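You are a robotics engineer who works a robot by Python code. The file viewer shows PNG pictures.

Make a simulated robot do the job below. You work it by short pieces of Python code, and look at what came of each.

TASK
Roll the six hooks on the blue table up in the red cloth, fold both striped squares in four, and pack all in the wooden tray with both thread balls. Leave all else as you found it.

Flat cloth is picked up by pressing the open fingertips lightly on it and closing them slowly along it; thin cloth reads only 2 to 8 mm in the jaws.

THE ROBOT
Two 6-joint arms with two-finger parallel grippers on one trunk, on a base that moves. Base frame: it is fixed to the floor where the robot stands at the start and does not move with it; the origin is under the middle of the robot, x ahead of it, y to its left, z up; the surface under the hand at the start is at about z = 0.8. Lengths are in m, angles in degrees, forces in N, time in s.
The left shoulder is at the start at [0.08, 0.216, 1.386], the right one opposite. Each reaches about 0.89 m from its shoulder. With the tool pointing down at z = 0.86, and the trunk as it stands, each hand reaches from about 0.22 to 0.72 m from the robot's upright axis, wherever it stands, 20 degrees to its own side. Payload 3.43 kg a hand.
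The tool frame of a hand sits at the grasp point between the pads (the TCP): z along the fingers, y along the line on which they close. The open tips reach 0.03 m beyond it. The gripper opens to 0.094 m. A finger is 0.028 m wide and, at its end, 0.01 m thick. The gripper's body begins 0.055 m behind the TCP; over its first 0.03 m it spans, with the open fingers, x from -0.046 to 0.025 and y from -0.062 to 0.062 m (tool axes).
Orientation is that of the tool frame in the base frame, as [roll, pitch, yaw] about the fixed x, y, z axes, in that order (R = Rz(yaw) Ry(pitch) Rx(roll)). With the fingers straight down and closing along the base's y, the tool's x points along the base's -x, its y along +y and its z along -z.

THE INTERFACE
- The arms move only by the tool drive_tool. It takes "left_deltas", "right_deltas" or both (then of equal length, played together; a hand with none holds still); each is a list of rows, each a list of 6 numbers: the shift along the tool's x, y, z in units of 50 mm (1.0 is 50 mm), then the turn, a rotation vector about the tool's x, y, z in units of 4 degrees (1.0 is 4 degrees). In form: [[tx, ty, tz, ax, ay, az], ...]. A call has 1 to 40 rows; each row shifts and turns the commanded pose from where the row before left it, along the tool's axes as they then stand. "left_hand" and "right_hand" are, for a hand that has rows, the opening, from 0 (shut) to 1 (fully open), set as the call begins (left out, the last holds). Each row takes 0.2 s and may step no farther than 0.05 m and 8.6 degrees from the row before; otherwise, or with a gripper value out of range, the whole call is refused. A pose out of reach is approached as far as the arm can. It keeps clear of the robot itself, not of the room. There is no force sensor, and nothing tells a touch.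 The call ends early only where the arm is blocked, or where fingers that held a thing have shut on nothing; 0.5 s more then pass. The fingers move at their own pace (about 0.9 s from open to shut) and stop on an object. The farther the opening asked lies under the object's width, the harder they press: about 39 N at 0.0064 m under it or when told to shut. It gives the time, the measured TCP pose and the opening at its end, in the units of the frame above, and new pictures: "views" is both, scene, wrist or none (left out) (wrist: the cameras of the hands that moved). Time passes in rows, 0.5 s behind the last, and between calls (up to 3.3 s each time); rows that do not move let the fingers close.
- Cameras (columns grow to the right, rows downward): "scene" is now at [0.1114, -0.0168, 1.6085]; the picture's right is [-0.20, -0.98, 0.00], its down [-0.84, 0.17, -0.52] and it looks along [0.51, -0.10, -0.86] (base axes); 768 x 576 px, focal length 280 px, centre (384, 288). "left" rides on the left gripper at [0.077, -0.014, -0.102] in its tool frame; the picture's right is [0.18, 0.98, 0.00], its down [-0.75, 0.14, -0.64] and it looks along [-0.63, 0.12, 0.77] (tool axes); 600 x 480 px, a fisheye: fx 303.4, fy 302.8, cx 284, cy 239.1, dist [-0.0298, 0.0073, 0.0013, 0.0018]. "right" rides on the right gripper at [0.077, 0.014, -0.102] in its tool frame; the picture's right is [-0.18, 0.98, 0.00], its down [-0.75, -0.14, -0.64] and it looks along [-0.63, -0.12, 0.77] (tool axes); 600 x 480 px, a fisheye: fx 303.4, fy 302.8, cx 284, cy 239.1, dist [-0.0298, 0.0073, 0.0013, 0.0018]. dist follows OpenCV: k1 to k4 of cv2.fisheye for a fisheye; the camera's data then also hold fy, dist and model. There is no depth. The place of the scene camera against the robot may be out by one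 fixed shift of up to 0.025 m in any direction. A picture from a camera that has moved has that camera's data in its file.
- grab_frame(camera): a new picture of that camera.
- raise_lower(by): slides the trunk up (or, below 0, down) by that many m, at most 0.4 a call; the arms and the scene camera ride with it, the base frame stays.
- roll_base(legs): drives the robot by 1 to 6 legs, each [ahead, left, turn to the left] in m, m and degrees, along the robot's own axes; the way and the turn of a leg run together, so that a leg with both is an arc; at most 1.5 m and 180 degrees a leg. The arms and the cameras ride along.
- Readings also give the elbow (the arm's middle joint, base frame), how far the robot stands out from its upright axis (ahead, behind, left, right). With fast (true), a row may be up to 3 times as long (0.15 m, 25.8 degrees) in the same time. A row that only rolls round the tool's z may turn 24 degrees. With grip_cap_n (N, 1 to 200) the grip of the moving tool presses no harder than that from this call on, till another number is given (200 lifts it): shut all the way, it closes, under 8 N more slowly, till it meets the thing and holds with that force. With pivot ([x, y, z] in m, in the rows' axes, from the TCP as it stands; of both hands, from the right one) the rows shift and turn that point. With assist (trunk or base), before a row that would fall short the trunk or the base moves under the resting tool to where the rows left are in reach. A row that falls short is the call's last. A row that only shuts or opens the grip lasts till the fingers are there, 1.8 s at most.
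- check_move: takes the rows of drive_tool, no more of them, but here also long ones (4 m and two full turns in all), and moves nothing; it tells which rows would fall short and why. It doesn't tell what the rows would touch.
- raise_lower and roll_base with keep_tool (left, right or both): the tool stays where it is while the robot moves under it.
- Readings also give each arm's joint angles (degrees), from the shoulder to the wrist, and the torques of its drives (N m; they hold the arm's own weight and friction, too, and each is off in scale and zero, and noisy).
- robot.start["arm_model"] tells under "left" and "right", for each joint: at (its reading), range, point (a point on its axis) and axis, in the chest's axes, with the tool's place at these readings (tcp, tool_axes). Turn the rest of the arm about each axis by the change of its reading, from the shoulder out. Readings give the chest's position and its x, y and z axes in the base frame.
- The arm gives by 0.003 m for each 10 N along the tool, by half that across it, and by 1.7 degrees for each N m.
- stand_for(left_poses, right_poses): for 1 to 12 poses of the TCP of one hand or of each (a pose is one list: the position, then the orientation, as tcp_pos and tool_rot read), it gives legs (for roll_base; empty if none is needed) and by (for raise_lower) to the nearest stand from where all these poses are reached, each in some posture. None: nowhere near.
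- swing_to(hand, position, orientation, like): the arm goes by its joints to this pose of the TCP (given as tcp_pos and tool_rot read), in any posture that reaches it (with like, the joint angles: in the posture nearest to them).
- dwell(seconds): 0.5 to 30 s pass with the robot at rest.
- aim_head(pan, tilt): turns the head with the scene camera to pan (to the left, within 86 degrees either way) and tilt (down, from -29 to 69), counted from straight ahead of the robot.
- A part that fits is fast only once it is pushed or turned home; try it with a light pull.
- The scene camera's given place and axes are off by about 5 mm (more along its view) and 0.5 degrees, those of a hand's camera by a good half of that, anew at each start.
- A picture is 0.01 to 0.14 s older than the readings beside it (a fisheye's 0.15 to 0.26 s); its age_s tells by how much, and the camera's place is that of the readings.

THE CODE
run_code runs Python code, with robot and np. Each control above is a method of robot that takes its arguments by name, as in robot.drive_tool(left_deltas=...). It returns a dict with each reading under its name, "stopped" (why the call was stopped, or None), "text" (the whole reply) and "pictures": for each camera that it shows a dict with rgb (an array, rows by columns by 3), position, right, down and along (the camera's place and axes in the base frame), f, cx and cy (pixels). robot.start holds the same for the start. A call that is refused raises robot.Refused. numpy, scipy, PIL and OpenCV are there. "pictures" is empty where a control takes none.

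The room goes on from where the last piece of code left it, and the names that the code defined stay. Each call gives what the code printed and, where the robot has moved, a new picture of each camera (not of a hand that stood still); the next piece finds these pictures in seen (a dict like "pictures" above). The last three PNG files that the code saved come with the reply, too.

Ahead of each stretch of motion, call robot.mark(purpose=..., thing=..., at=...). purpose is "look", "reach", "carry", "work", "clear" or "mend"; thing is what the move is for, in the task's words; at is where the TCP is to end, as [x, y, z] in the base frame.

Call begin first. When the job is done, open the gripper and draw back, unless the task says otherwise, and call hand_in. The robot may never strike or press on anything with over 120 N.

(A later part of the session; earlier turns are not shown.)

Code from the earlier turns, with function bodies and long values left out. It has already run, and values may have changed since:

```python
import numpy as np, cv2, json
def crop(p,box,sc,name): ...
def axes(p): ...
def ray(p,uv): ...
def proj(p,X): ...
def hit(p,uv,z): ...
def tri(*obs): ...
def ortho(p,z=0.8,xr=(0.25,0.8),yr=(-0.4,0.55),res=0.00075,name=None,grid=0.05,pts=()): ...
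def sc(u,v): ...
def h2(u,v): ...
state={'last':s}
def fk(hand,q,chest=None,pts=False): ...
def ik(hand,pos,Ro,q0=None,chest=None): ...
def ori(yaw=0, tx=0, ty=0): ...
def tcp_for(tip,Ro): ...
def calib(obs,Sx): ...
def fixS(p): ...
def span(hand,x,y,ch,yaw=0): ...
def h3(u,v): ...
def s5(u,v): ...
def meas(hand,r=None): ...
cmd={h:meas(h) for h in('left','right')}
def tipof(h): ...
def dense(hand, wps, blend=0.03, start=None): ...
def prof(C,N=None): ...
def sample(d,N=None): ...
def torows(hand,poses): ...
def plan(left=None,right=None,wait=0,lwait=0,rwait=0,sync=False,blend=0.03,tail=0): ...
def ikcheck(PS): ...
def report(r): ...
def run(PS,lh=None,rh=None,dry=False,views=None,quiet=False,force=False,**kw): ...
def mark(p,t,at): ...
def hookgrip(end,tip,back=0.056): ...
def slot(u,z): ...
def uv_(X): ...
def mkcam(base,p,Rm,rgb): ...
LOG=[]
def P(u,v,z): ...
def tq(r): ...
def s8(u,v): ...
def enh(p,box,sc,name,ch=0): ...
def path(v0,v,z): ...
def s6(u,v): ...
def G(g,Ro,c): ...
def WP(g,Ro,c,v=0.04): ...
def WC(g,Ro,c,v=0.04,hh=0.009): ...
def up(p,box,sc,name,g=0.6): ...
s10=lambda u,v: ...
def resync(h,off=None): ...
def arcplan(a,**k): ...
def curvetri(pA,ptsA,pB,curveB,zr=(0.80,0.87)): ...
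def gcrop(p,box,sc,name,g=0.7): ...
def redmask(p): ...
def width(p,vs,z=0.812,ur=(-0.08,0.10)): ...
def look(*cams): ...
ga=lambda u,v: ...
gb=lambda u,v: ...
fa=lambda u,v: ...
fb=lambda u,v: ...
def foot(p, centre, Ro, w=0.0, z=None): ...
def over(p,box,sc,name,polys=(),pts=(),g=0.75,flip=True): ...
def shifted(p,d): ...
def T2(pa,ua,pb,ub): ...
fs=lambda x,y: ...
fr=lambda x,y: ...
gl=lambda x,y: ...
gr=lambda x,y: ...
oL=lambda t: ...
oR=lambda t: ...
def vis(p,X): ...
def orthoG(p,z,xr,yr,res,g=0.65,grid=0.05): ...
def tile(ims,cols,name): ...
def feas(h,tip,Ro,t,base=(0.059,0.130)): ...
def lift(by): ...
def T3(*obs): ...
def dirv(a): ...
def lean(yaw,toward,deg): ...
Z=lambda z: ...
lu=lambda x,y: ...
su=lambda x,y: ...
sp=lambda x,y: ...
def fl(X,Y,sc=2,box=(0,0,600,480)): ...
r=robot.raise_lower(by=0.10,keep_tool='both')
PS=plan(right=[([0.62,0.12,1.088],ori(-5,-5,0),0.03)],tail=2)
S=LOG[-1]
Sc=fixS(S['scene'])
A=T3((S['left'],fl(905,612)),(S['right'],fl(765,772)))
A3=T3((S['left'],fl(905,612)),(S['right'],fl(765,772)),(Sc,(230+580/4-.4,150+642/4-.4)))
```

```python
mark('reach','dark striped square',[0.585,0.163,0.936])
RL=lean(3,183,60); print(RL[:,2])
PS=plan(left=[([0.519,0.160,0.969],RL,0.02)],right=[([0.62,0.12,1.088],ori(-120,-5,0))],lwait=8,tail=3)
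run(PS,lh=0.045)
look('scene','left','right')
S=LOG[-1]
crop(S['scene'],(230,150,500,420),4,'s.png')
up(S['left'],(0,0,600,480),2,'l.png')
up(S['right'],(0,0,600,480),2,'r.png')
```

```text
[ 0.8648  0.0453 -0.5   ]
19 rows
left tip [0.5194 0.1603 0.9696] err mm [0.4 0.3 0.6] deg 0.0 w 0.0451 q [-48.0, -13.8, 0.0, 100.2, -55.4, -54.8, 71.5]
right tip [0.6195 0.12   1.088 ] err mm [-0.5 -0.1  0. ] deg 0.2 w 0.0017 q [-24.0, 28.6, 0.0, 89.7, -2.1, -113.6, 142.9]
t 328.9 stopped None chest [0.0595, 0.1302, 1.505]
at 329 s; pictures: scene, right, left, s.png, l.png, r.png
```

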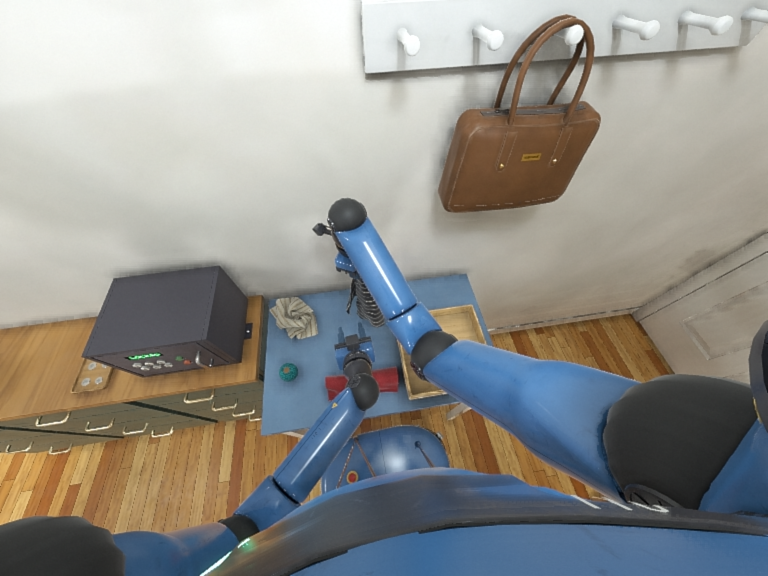

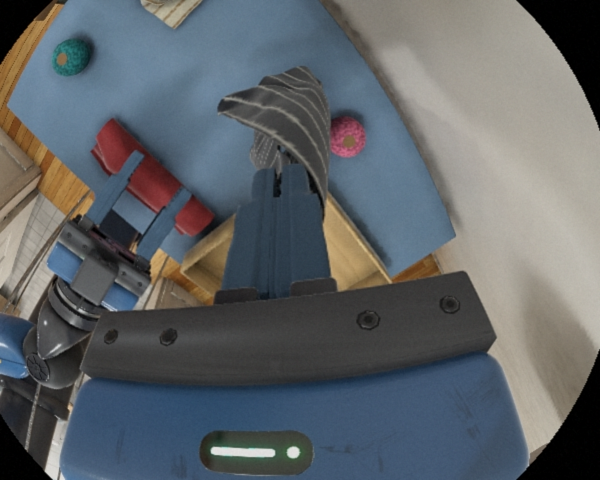

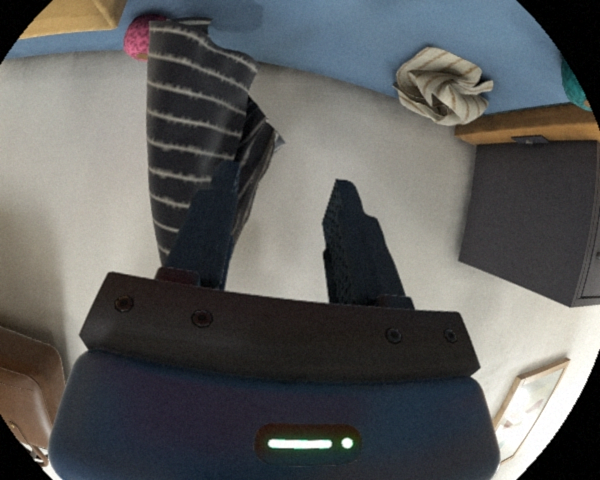

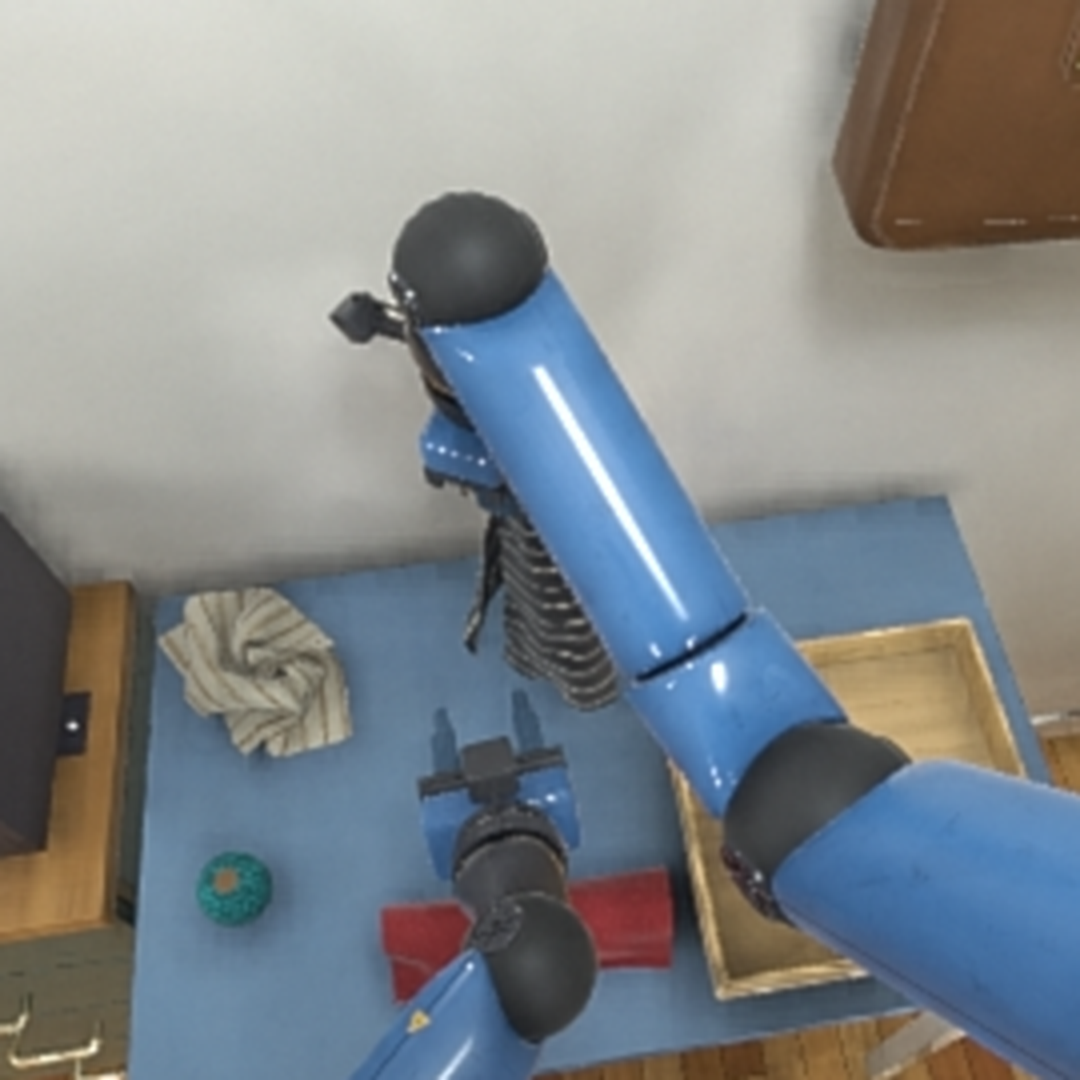

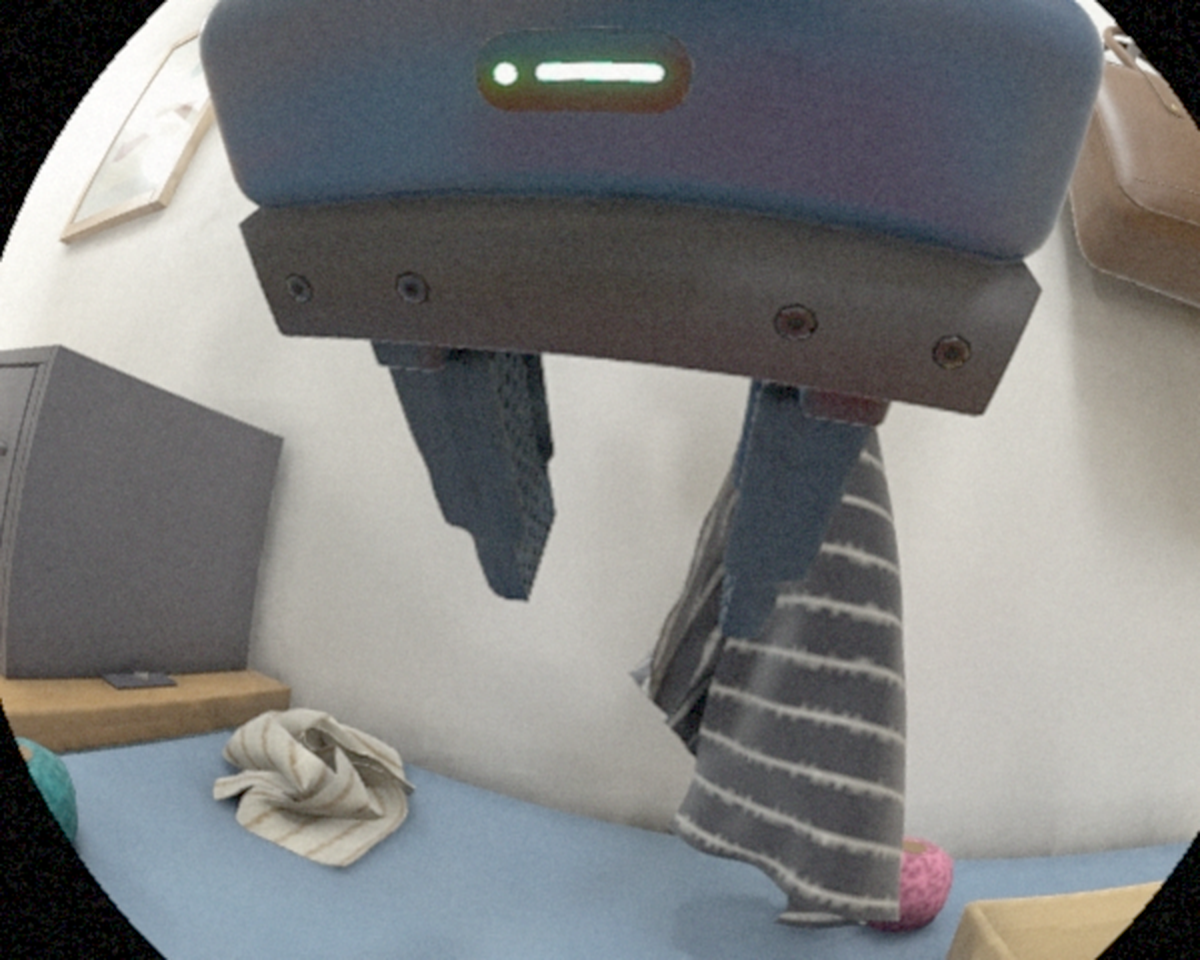

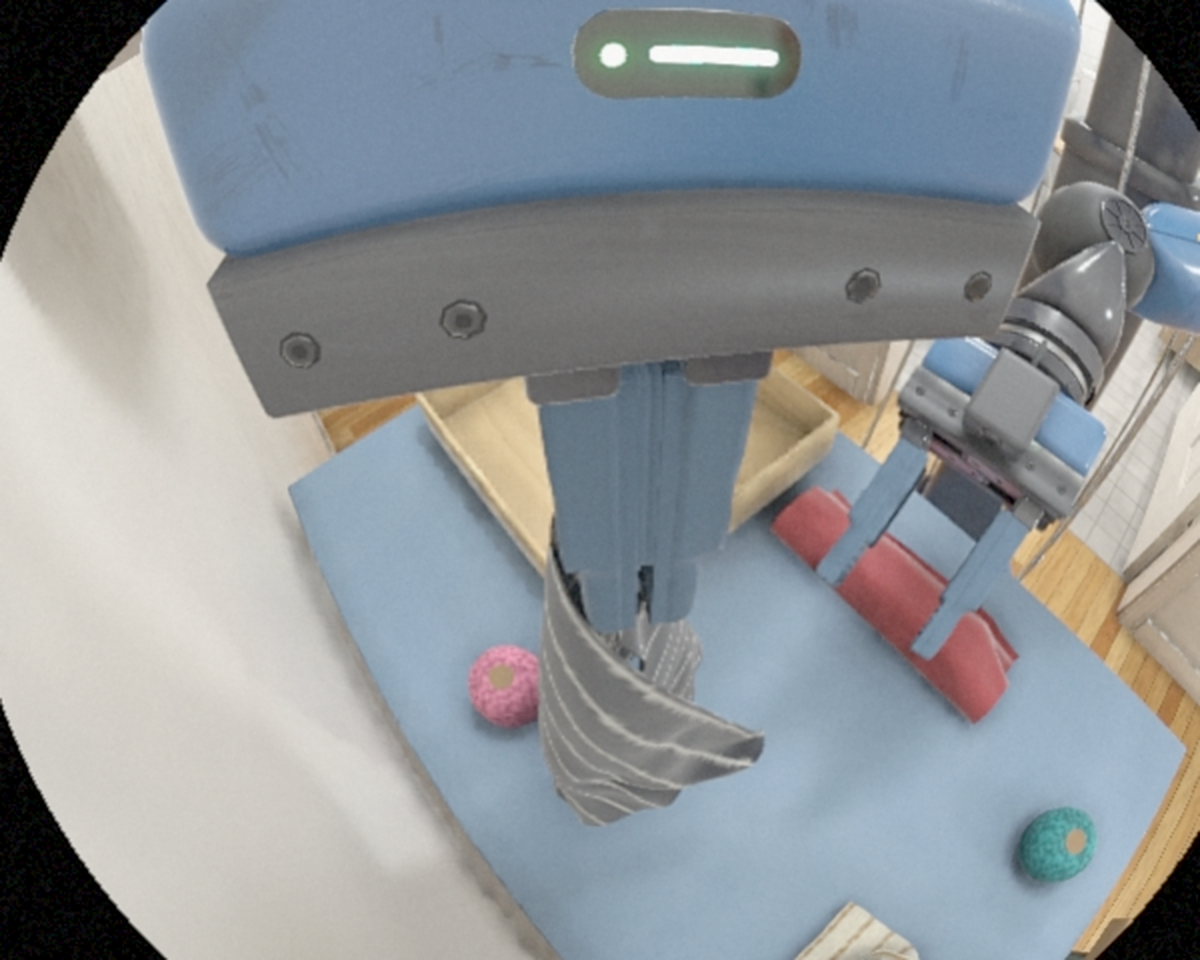

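```python
S=LOG[-1];Sc=fixS(S['scene'])
up(S['left'],(210,70,310,250),6,'l.png'); up(S['right'],(200,55,340,195),7,'r.png')
```

```text
at 329 s; pictures: l.png, r.png
```

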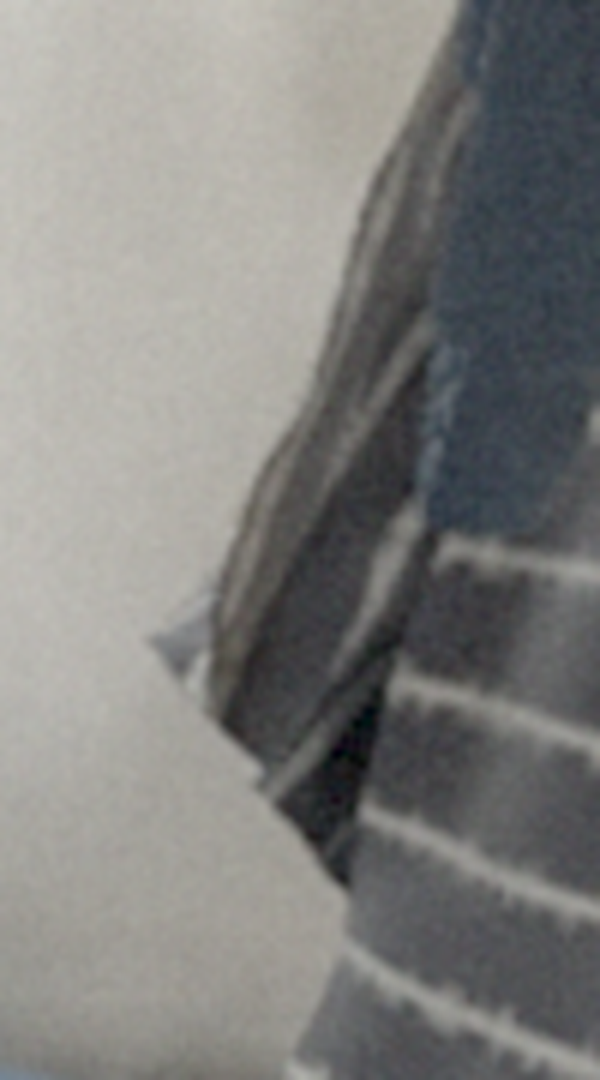

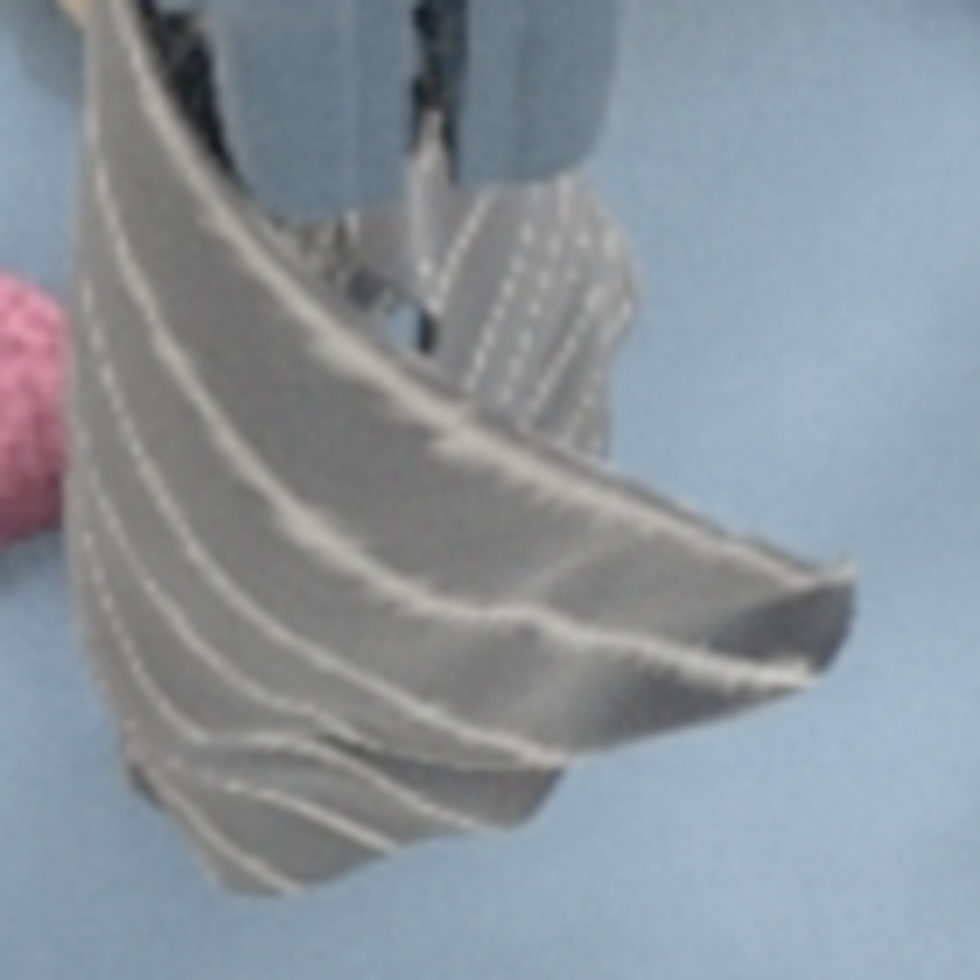

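```python
def ufl(X,Y,box,sc): return (box[2]-X/sc-0.5, box[3]-Y/sc-0.5)
bl=(210,70,310,250);br=(200,55,340,195)
L_=lambda X,Y:(S['left'],ufl(X,Y,bl,6)); R_=lambda X,Y:(S['right'],ufl(X,Y,br,7))
print('A',T3(L_(222,718),R_(850,568)))
print('s2',T3(L_(148,640),R_(810,680)))
print('s3',T3(L_(268,792),R_(565,762)))
hemL=[ufl(*p,bl,6) for p in [(222,718),(213,640),(222,570),(260,480),(305,415),(340,290),(385,170),(430,80),(460,10)]]
hemR=[ufl(*p,br,7) for p in [(850,568),(800,570),(700,512),(600,460),(470,395),(350,310),(250,215)]]
for X,d in curvetri(S['right'],hemR,S['left'],hemL,zr=(0.9,1.09)): print(X,round(d,1))
print(hit(S['left'],fl(678,825),0.89), hit(S['left'],fl(678,825),0.88))
print('D',T3((S['left'],fl(678,825)),(Sc,(230+507/4-.4,150+660/4-.4))))
```

```text
A (array([0.5828, 0.1575, 0.9278]), array([3., 3.]))
s2 (array([0.5993, 0.1677, 0.9334]), array([0.9, 0.9]))
s3 (array([0.6288, 0.1509, 0.9092]), array([1.3, 1.3]))
[0.5869 0.1616 0.945 ] 5.3
[0.5927 0.1574 0.9485] 0.1
[0.6061 0.148  0.9915] 0.0
[0.6156 0.1408 1.0185] 0.1
[0.6222 0.1293 1.028 ] 12.3
[0.6262 0.1171 1.035 ] 27.3
[0.6285 0.1064 1.043 ] 41.0
[0.5599 0.1374 0.89  ] [0.5843 0.1373 0.88  ]
D (array([0.605 , 0.1372, 0.8715]), array([0.1, 0.1]))
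at 329 s; pictures: none, as the robot has not moved
```

```python
mark('reach','dark striped square',[0.605,0.161,0.932])
RL=lean(0,180,63)
PS=plan(left=[([0.565,0.160,0.952],RL,0.03),([0.605,0.1605,0.9315],RL,0.015)],tail=1)
run(PS,lh=0.030)
look('scene','left','right')
S=LOG[-1]
up(S['left'],(180,70,400,290),4.5,'l.png'); up(S['right'],(120,40,360,260),4.5,'r.png')
```

```text
7 rows
left tip [0.6058 0.1615 0.9321] err mm [0.8 1.  0.6] deg 0.0 w 0.03 q [-35.6, -3.8, 0.0, 81.7, -60.6, -36.5, 72.8]
right tip [0.6192 0.1203 1.0877] err mm [-0.8  0.2 -0.3] deg 0.3 w 0.0017 q [-24.1, 28.5, 0.0, 89.7, -2.1, -113.5, 142.9]
t 331.2 stopped None chest [0.0594, 0.1302, 1.505]
at 331 s; pictures: scene, left, l.png, r.png
```

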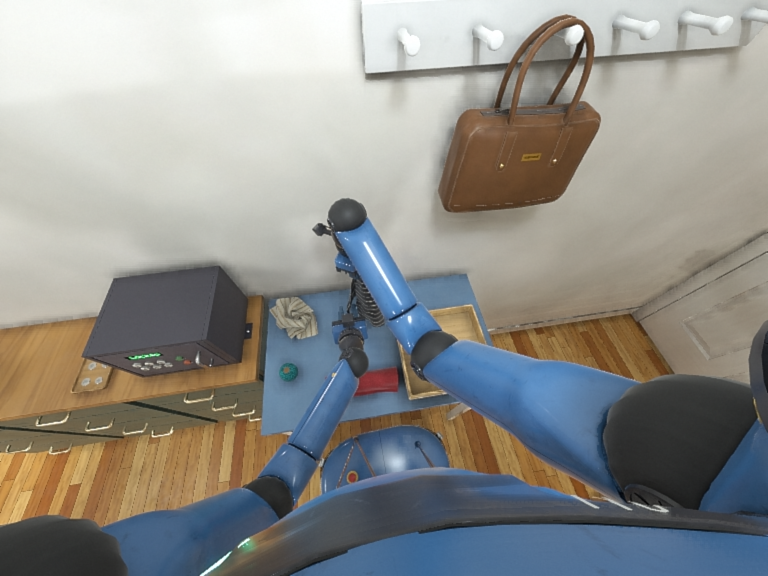

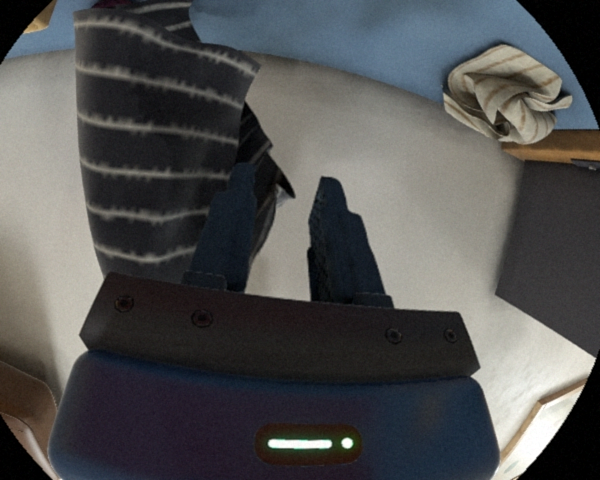

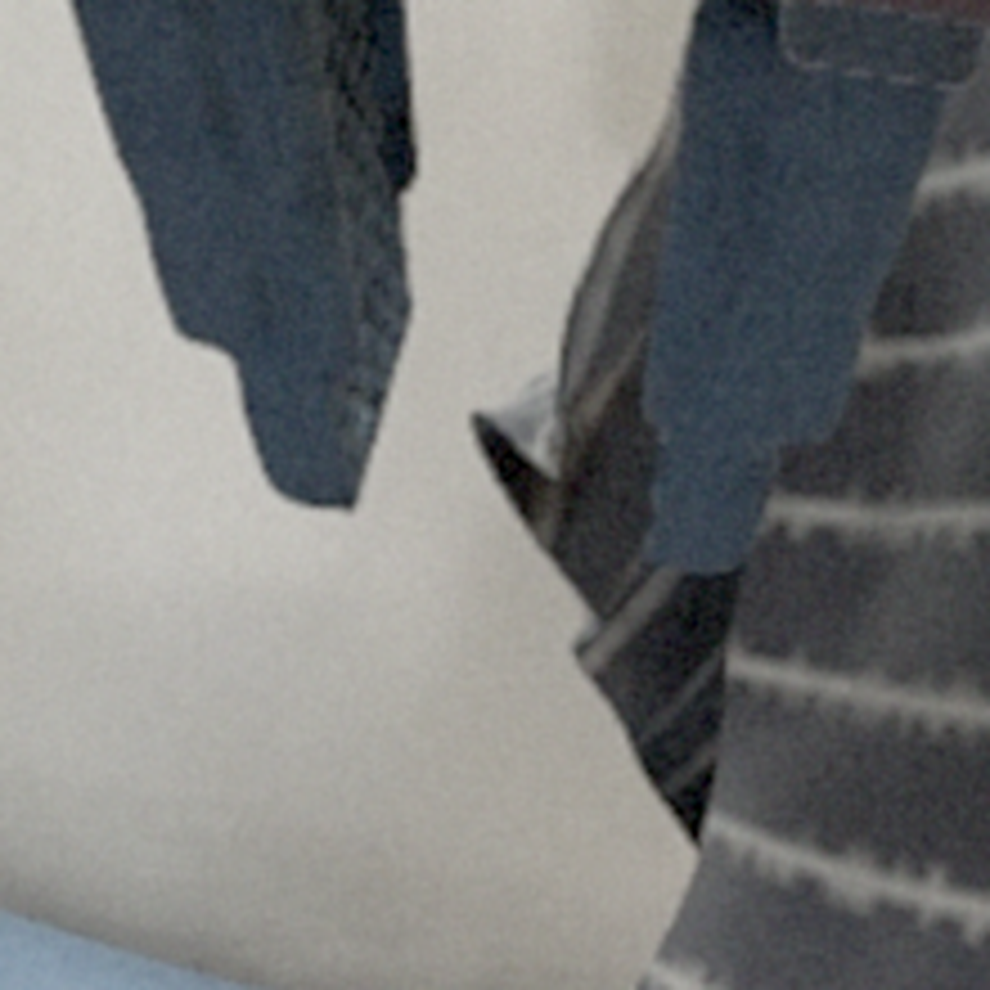

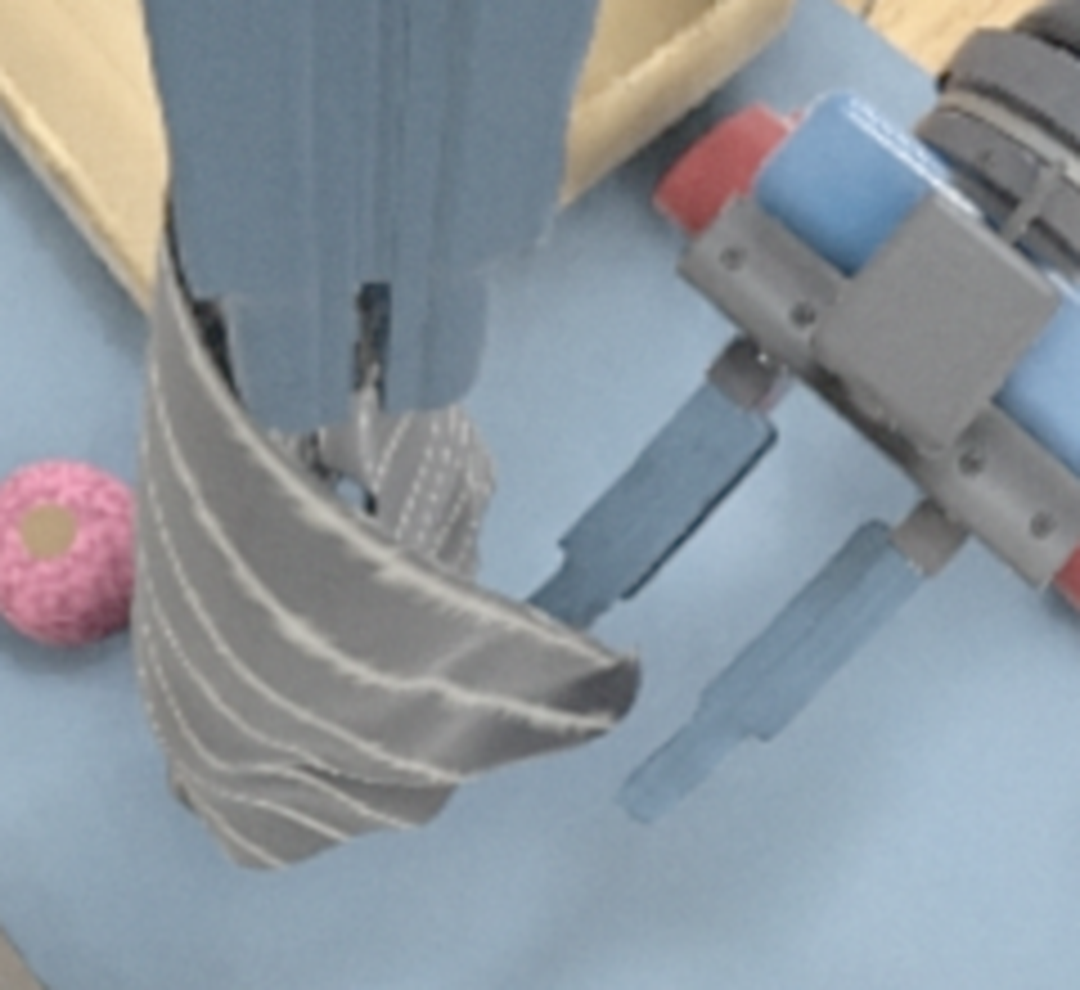

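```python
S0=LOG[-2];S=LOG[-1]
bl2=(180,70,400,290);br2=(120,40,360,260)
L2=lambda X,Y:(S['left'],ufl(X,Y,bl2,4.5)); R2=lambda X,Y:(S['right'],ufl(X,Y,br2,4.5))
L1=lambda X,Y:(S0['left'],ufl(X,Y,bl,6))
def intool(h,X):
    p,Rm=meas(h); return np.round(Rm.T@(X-(p+Rm[:,2]*0.03))*1000,1)
for nm,obs in dict(tip_LL=(L2(475,415),L1(148,640)),tip_A=(L2(475,415),R2(637,658)),tip_m=(L2(475,415),R2(638,690)),tip_s2=(L2(475,415),R2(612,725)),v_LL=(L2(555,475),L1(205,700)),v_A=(L2(555,475),R2(637,658)),v_s2=(L2(555,475),R2(612,725)),w=(L2(550,550),L1(225,722)),s3=(L2(550,550),R2(462,780)),s4=(L2(582,660),R2(420,825))).items():
    X,e=T3(*obs); print(nm,X,e,intool('left',X))
p,Rm=meas('left');tp=p+Rm[:,2]*.03
pts=[tp+Rm@np.array([a,b,0]) for a in(-.01,.01) for b in (-.015,.015)]
over(S['right'],(170,40,290,160),8,'r.png',pts=proj(S['right'],np.array(pts)))
```

```text
tip_LL [0.595  0.166  0.9341] [0.2 0.2] [  3.1   4.5 -10.6]
tip_A [0.5836 0.1629 0.9332] [1.4 1.4] [  9.1   1.4 -20.3]
tip_m [0.589  0.1659 0.9336] [1. 1.] [  6.3   4.4 -15.7]
tip_s2 [0.5985 0.1674 0.9343] [1.2 1.2] [ 1.4  5.9 -7.5]
v_LL [0.5876 0.1566 0.9289] [0.6 0.6] [ 11.1  -4.9 -14.8]
v_A [0.5828 0.1584 0.9285] [2.8 2.8] [ 13.6  -3.1 -18.9]
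v_s2 [0.5977 0.1625 0.9291] [5.9 5.9] [ 6.3  1.  -5.9]
w [0.6169 0.1567 0.921 ] [0.2 0.2] [ 4.8 -4.8 14.9]
s3 [0.6279 0.1561 0.921 ] [1.5 1.5] [-0.2 -5.4 24.7]
s4 [0.6407 0.1533 0.9062] [1.8 1.8] [ 7.2 -8.2 42.8]
at 331 s; pictures: r.png
```

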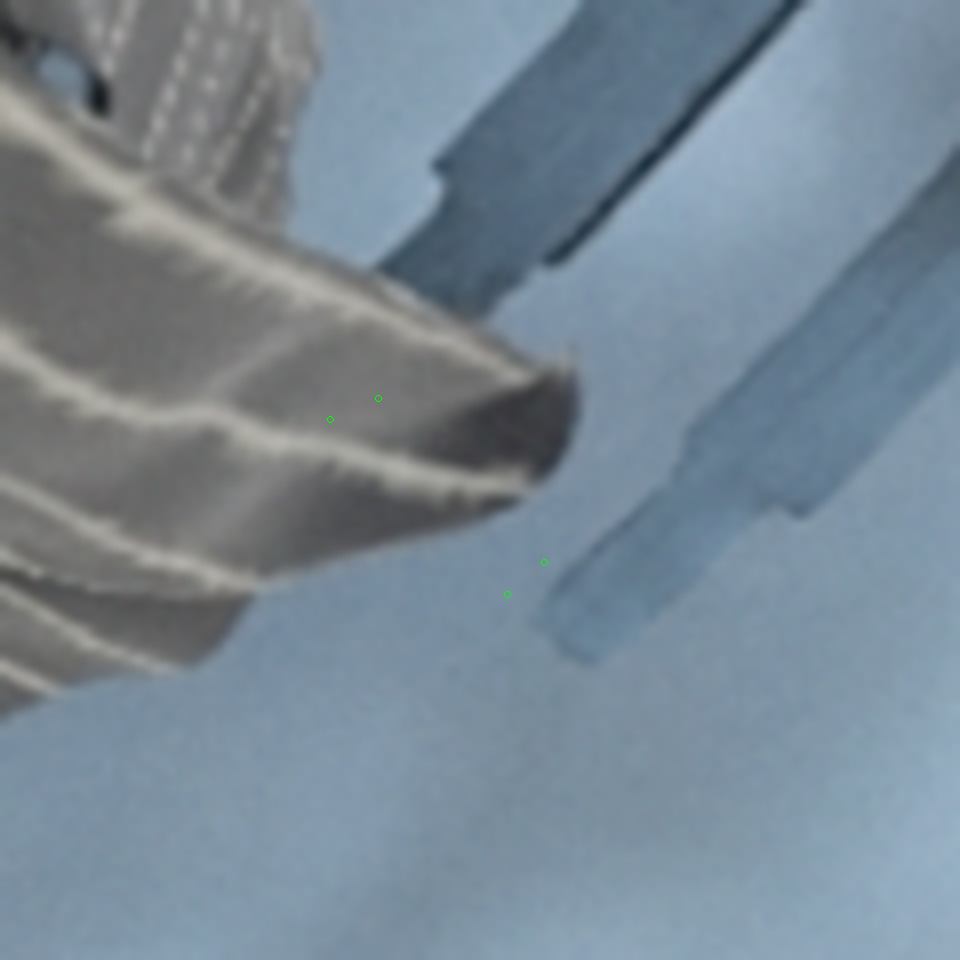

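```python
mark('work','dark striped square',[0.605,0.161,0.932])
run(plan(left=[],wait=1),lh=0,grip_cap_n=18)
look('left'); up(LOG[-1]['left'],(180,70,400,290),4.5,'l.png')
```

```text
1 rows
left tip [0.6058 0.1618 0.9317] err mm [0.8 1.3 0.2] deg 0.1 w 0.0017 q [-35.5, -3.8, 0.0, 81.7, -60.5, -36.4, 72.8]
right tip [0.6193 0.1202 1.0877] err mm [-0.7  0.1 -0.3] deg 0.3 w 0.0017 q [-24.1, 28.5, 0.0, 89.7, -2.1, -113.5, 142.9]
t 333.2 stopped None chest [0.0595, 0.1301, 1.505]
at 333 s; pictures: scene, left, l.png
```

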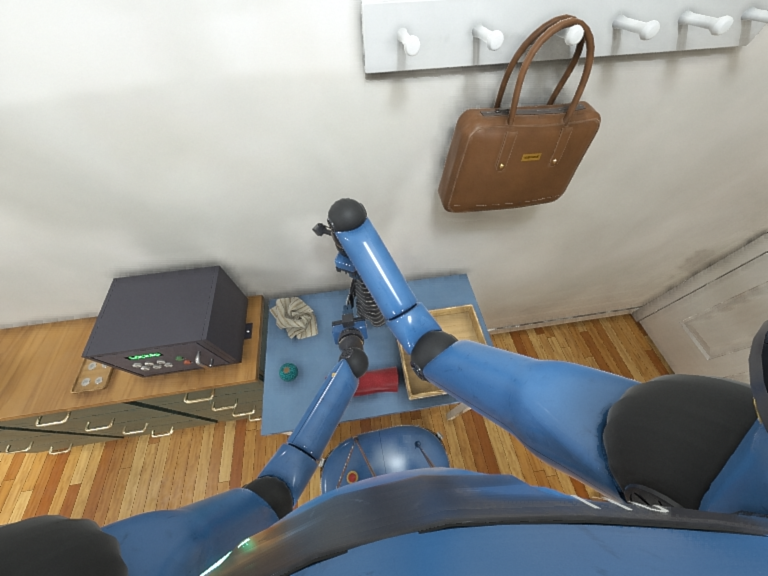

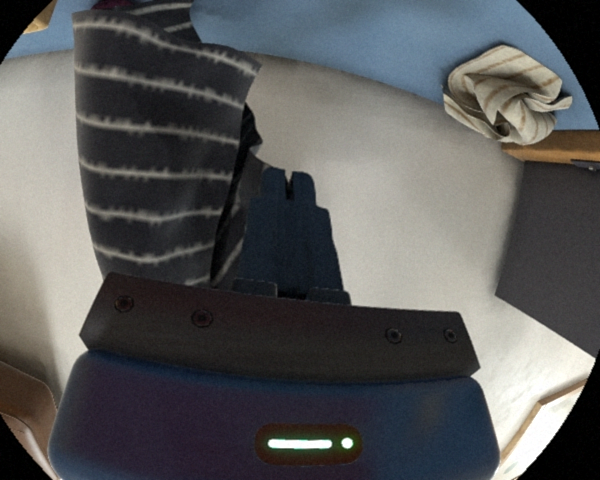

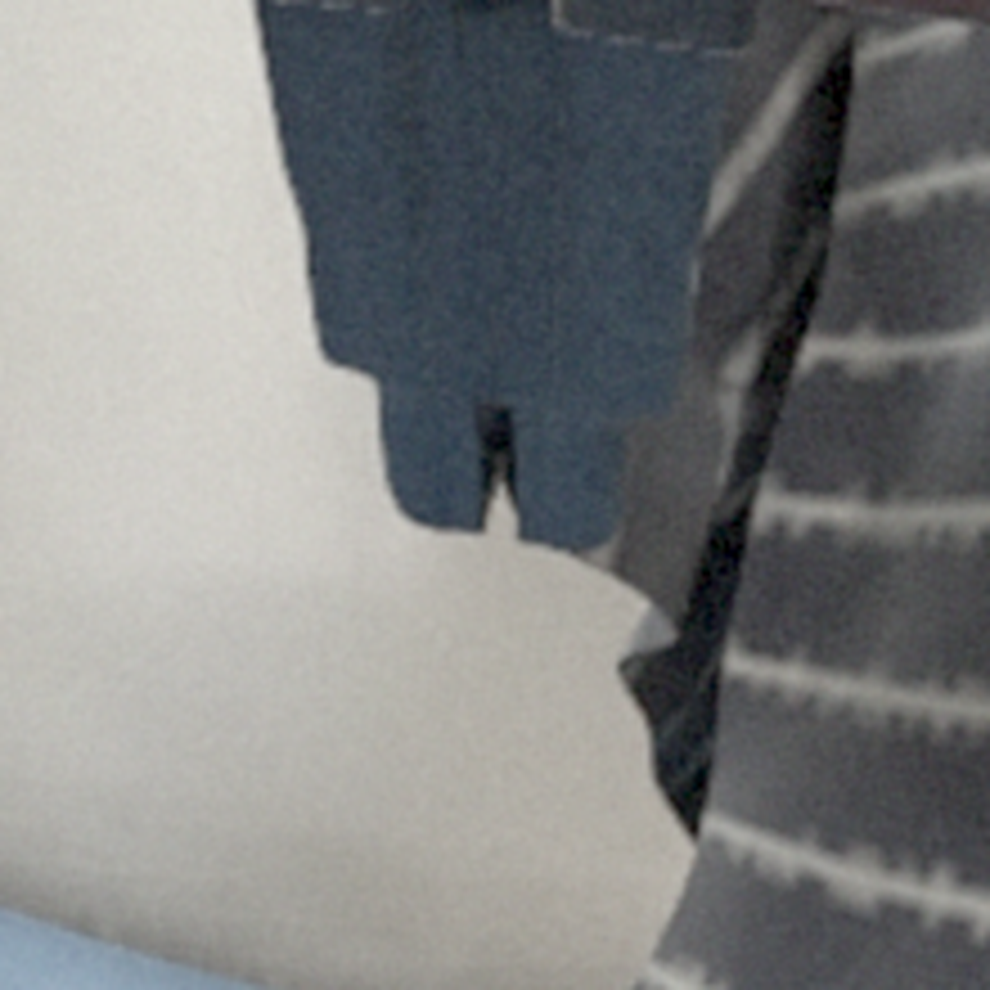

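```python
def body(h,p,Rm,q=None,chest=None):
    q,e=ik(h,p,Rm,q,chest); _,_,Pj=fk(h,q,chest,pts=True)
    sp=[]
    def add(t,r,n): sp.append((p+Rm@np.array(t),r,n))
    for z in(0.02,0,-0.02,-0.04): add([0,0,z],0.018,'finger')
    for y in(-.04,0,.04):
        for z in(-0.08,-0.12): add([-0.01,y,z],0.036,'body')
    add([0.085,-0.014 if h=='left' else 0.014,-0.11],0.028,'cam')
    add([0,0,-0.16],0.045,'neck')
    for t in np.linspace(0,1,8): sp.append((Pj[5]*(1-t)+Pj[3]*t,0.05,'fore'))
    return sp,q
def clear(PS,show=True):
    n=len(next(iter(PS.values())));q={'left':None,'right':None};out=[]
    for i in range(n):
        B={}
        for h in q:
            p,Rm=PS[h][i] if h in PS else cmd[h]
            B[h],q[h]=body(h,p,Rm,q[h])
        m=min((np.linalg.norm(a[0]-b[0])-a[1]-b[1],a[2],b[2]) for a in B['left'] for b in B['right'])
        tl,tr=[(PS[h][i] if h in PS else cmd[h]) for h in('left','right')]
        d=np.linalg.norm(tl[0]+tl[1][:,2]*.03-tr[0]-tr[1][:,2]*.03)
        out.append((i,round(m[0],3),m[1],m[2],round(d,3)))
    if show:
        for o in out[::2]: print(o)
    return min(out,key=lambda o:o[1])
PS=plan(right=[([0.61,0.10,1.088],ori(-20,-7,0)),([0.56,0.075,1.085],ori(50,-14,0)),([0.51,0.066,1.075],ori(90,-22,0))],
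        left=[([0.575,0.195,0.955],lean(-15,172,60),0.0042),([0.54,0.235,1.01],lean(-50,170,42),0.009),([0.51,0.266,1.075],ori(-90,-22,0),0.015)],sync=True,tail=1)
print(len(PS['left']),ikcheck(PS)); print(clear(PS)); run(PS,dry=True)
```

```text
29 True
(0, np.float64(0.098), 'body', 'finger', np.float64(0.162))
(2, np.float64(0.099), 'body', 'finger', np.float64(0.161))
(4, np.float64(0.101), 'body', 'finger', np.float64(0.161))
(6, np.float64(0.104), 'body', 'finger', np.float64(0.162))
(8, np.float64(0.106), 'body', 'finger', np.float64(0.163))
(10, np.float64(0.109), 'body', 'finger', np.float64(0.163))
(12, np.float64(0.111), 'body', 'finger', np.float64(0.164))
(14, np.float64(0.112), 'body', 'finger', np.float64(0.165))
(16, np.float64(0.114), 'body', 'finger', np.float64(0.166))
(18, np.float64(0.102), 'body', 'body', np.float64(0.169))
(20, np.float64(0.09), 'body', 'body', np.float64(0.173))
(22, np.float64(0.083), 'body', 'body', np.float64(0.178))
(24, np.float64(0.084), 'body', 'body', np.float64(0.186))
(26, np.float64(0.1), 'fore', 'fore', np.float64(0.197))
(28, np.float64(0.1), 'fore', 'fore', np.float64(0.2))
(23, np.float64(0.081), 'body', 'body', np.float64(0.182))
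29 rows every row is in reach
at 333 s; pictures: scene
```

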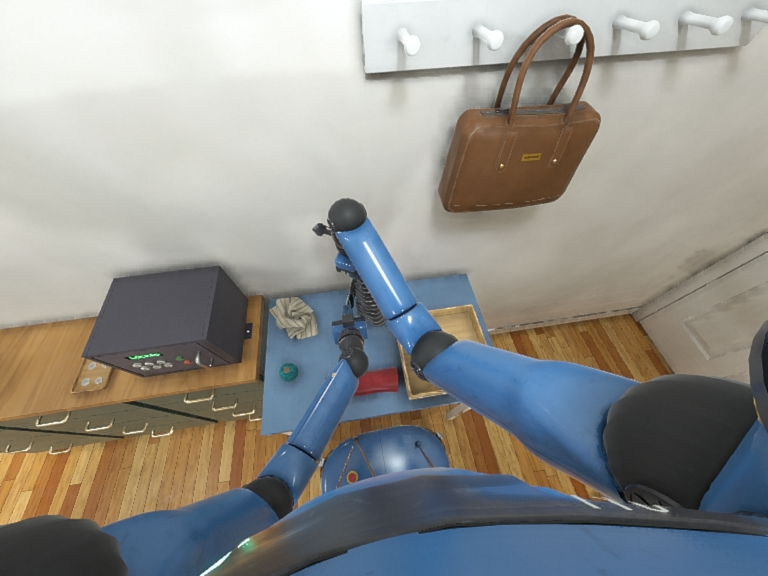

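```python
mark('work','dark striped square',[0.51,0.266,1.075])
run(PS)
look('scene','left','right')
S=LOG[-1]
crop(S['scene'],(230,200,500,470),4,'s.png')
up(S['left'],(0,0,600,480),2,'l.png')
up(S['right'],(0,0,600,480),2,'r.png')
```

```text
29 rows
left tip [0.5102 0.2669 1.0758] err mm [0.2 1.  0.8] deg 0.1 w 0.002 q [-15.5, -3.8, 0.0, 129.1, -5.8, -103.8, -77.0]
right tip [0.5092 0.0659 1.0746] err mm [-0.9 -0.2 -0.4] deg 0.3 w 0.0017 q [-28.2, -0.1, 0.0, 124.7, -10.4, -104.5, -66.4]
t 339.7 stopped None chest [0.0596, 0.1304, 1.505]
at 340 s; pictures: scene, right, left, s.png, l.png, r.png
```

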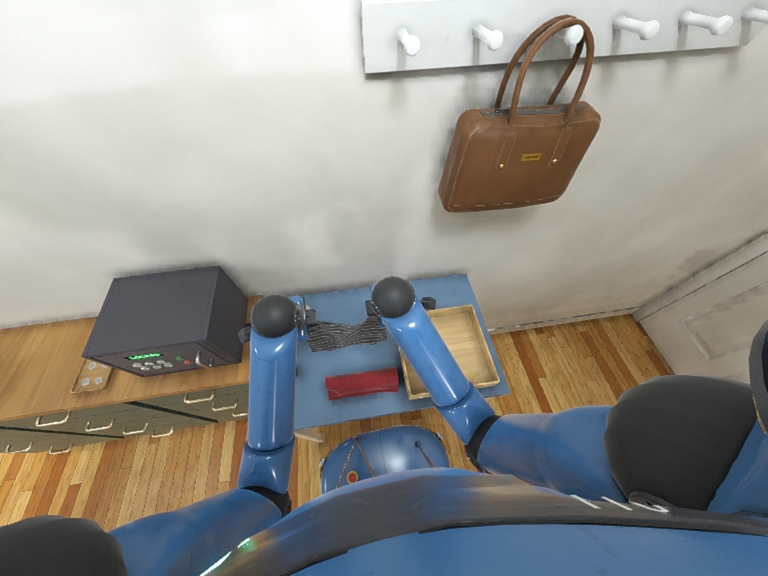

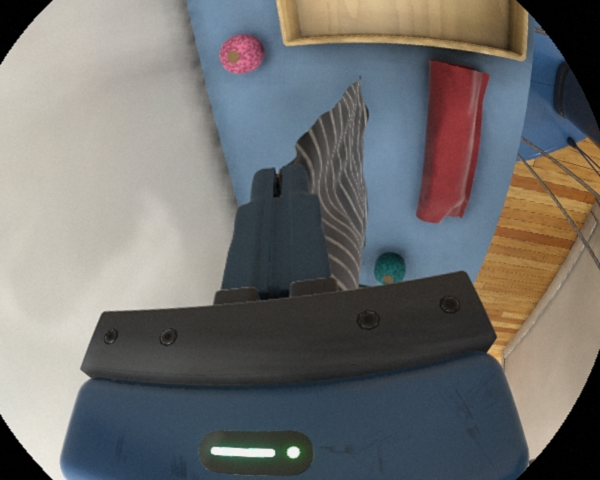

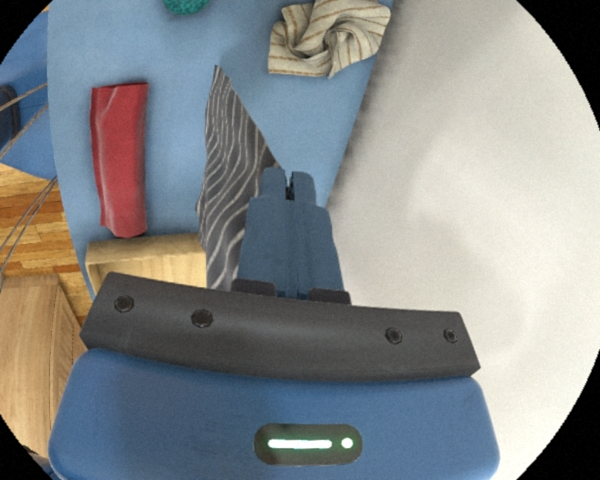

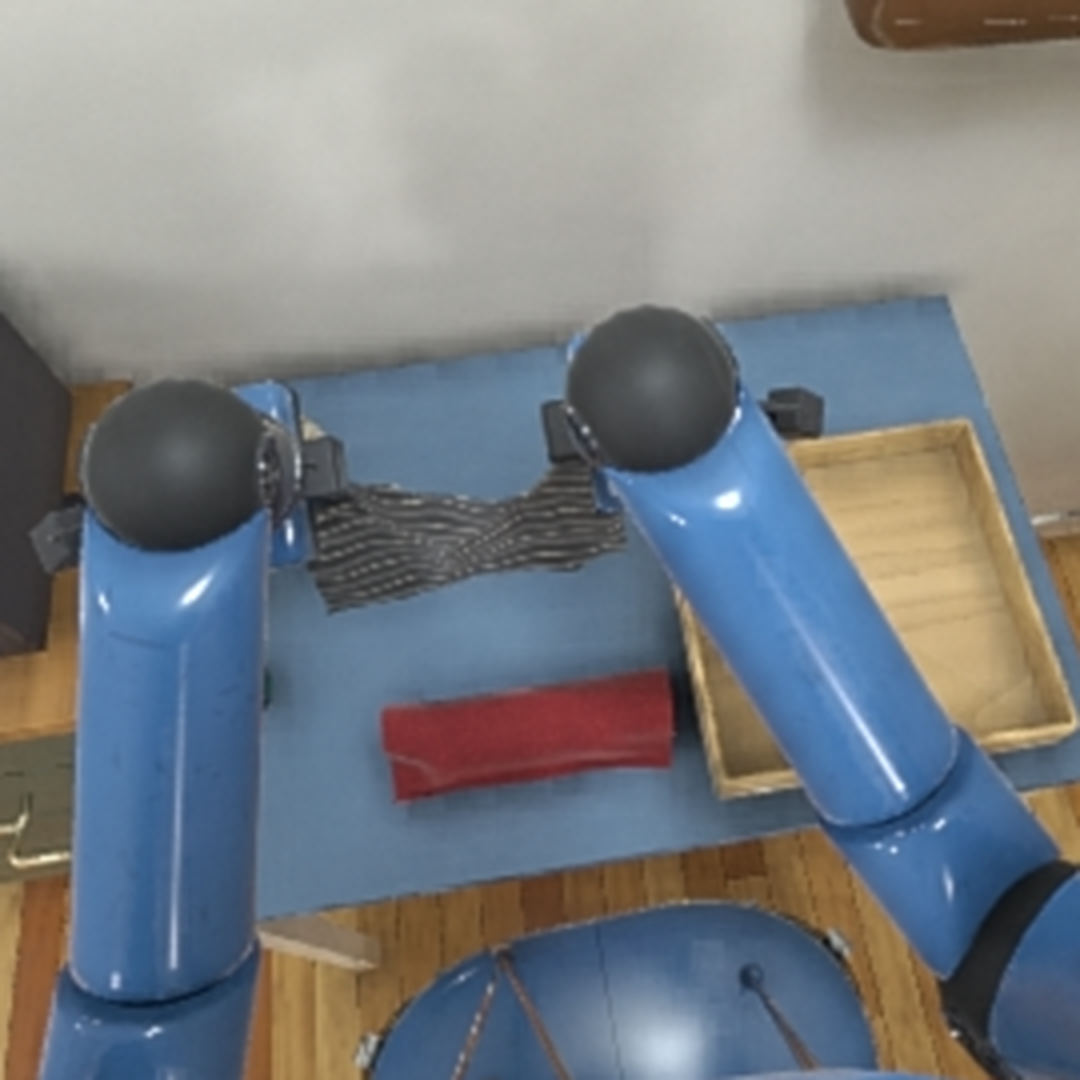

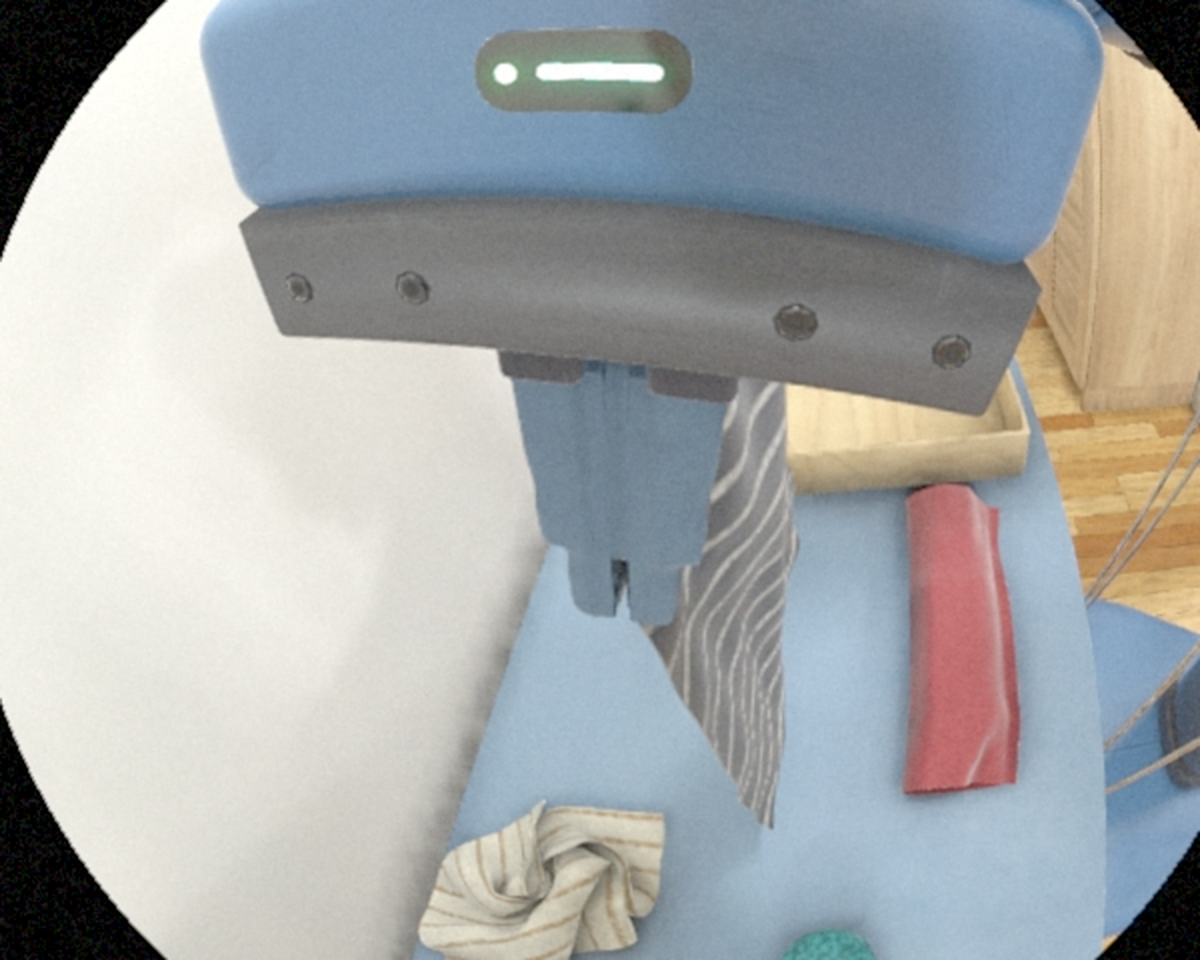

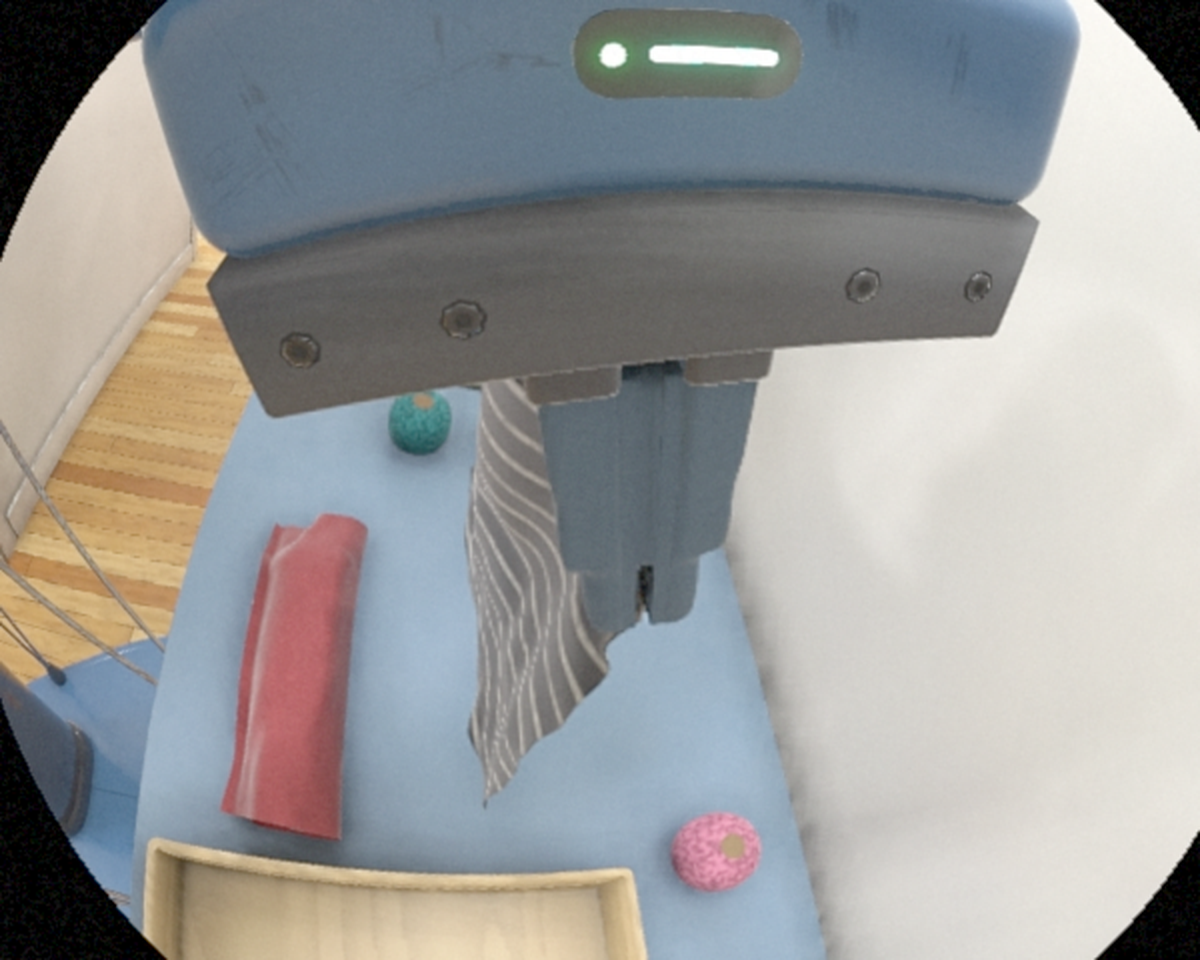

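```python
S=LOG[-1];Sc=fixS(S['scene'])
print('B',T3((S['left'],(216.5,65)),(Sc,(312.2,352.6))))
for z in(0.83,0.84,0.85): print(z,hit(S['left'],(216.5,65),z),hit(S['right'],(360,76),z),hit(Sc,(312.2,352.6),z))
```

```text
B (array([0.5117, 0.2957, 0.8533]), array([2.5, 2.5]))
0.83 [0.5186 0.291  0.83  ] [0.5093 0.0558 0.83  ] [0.518  0.3012 0.83  ]
0.84 [0.5166 0.2925 0.84  ] [0.5076 0.054  0.84  ] [0.5143 0.2992 0.84  ]
0.85 [0.5146 0.294  0.85  ] [0.5058 0.0521 0.85  ] [0.5105 0.2973 0.85  ]
at 340 s; pictures: none, as the robot has not moved
```

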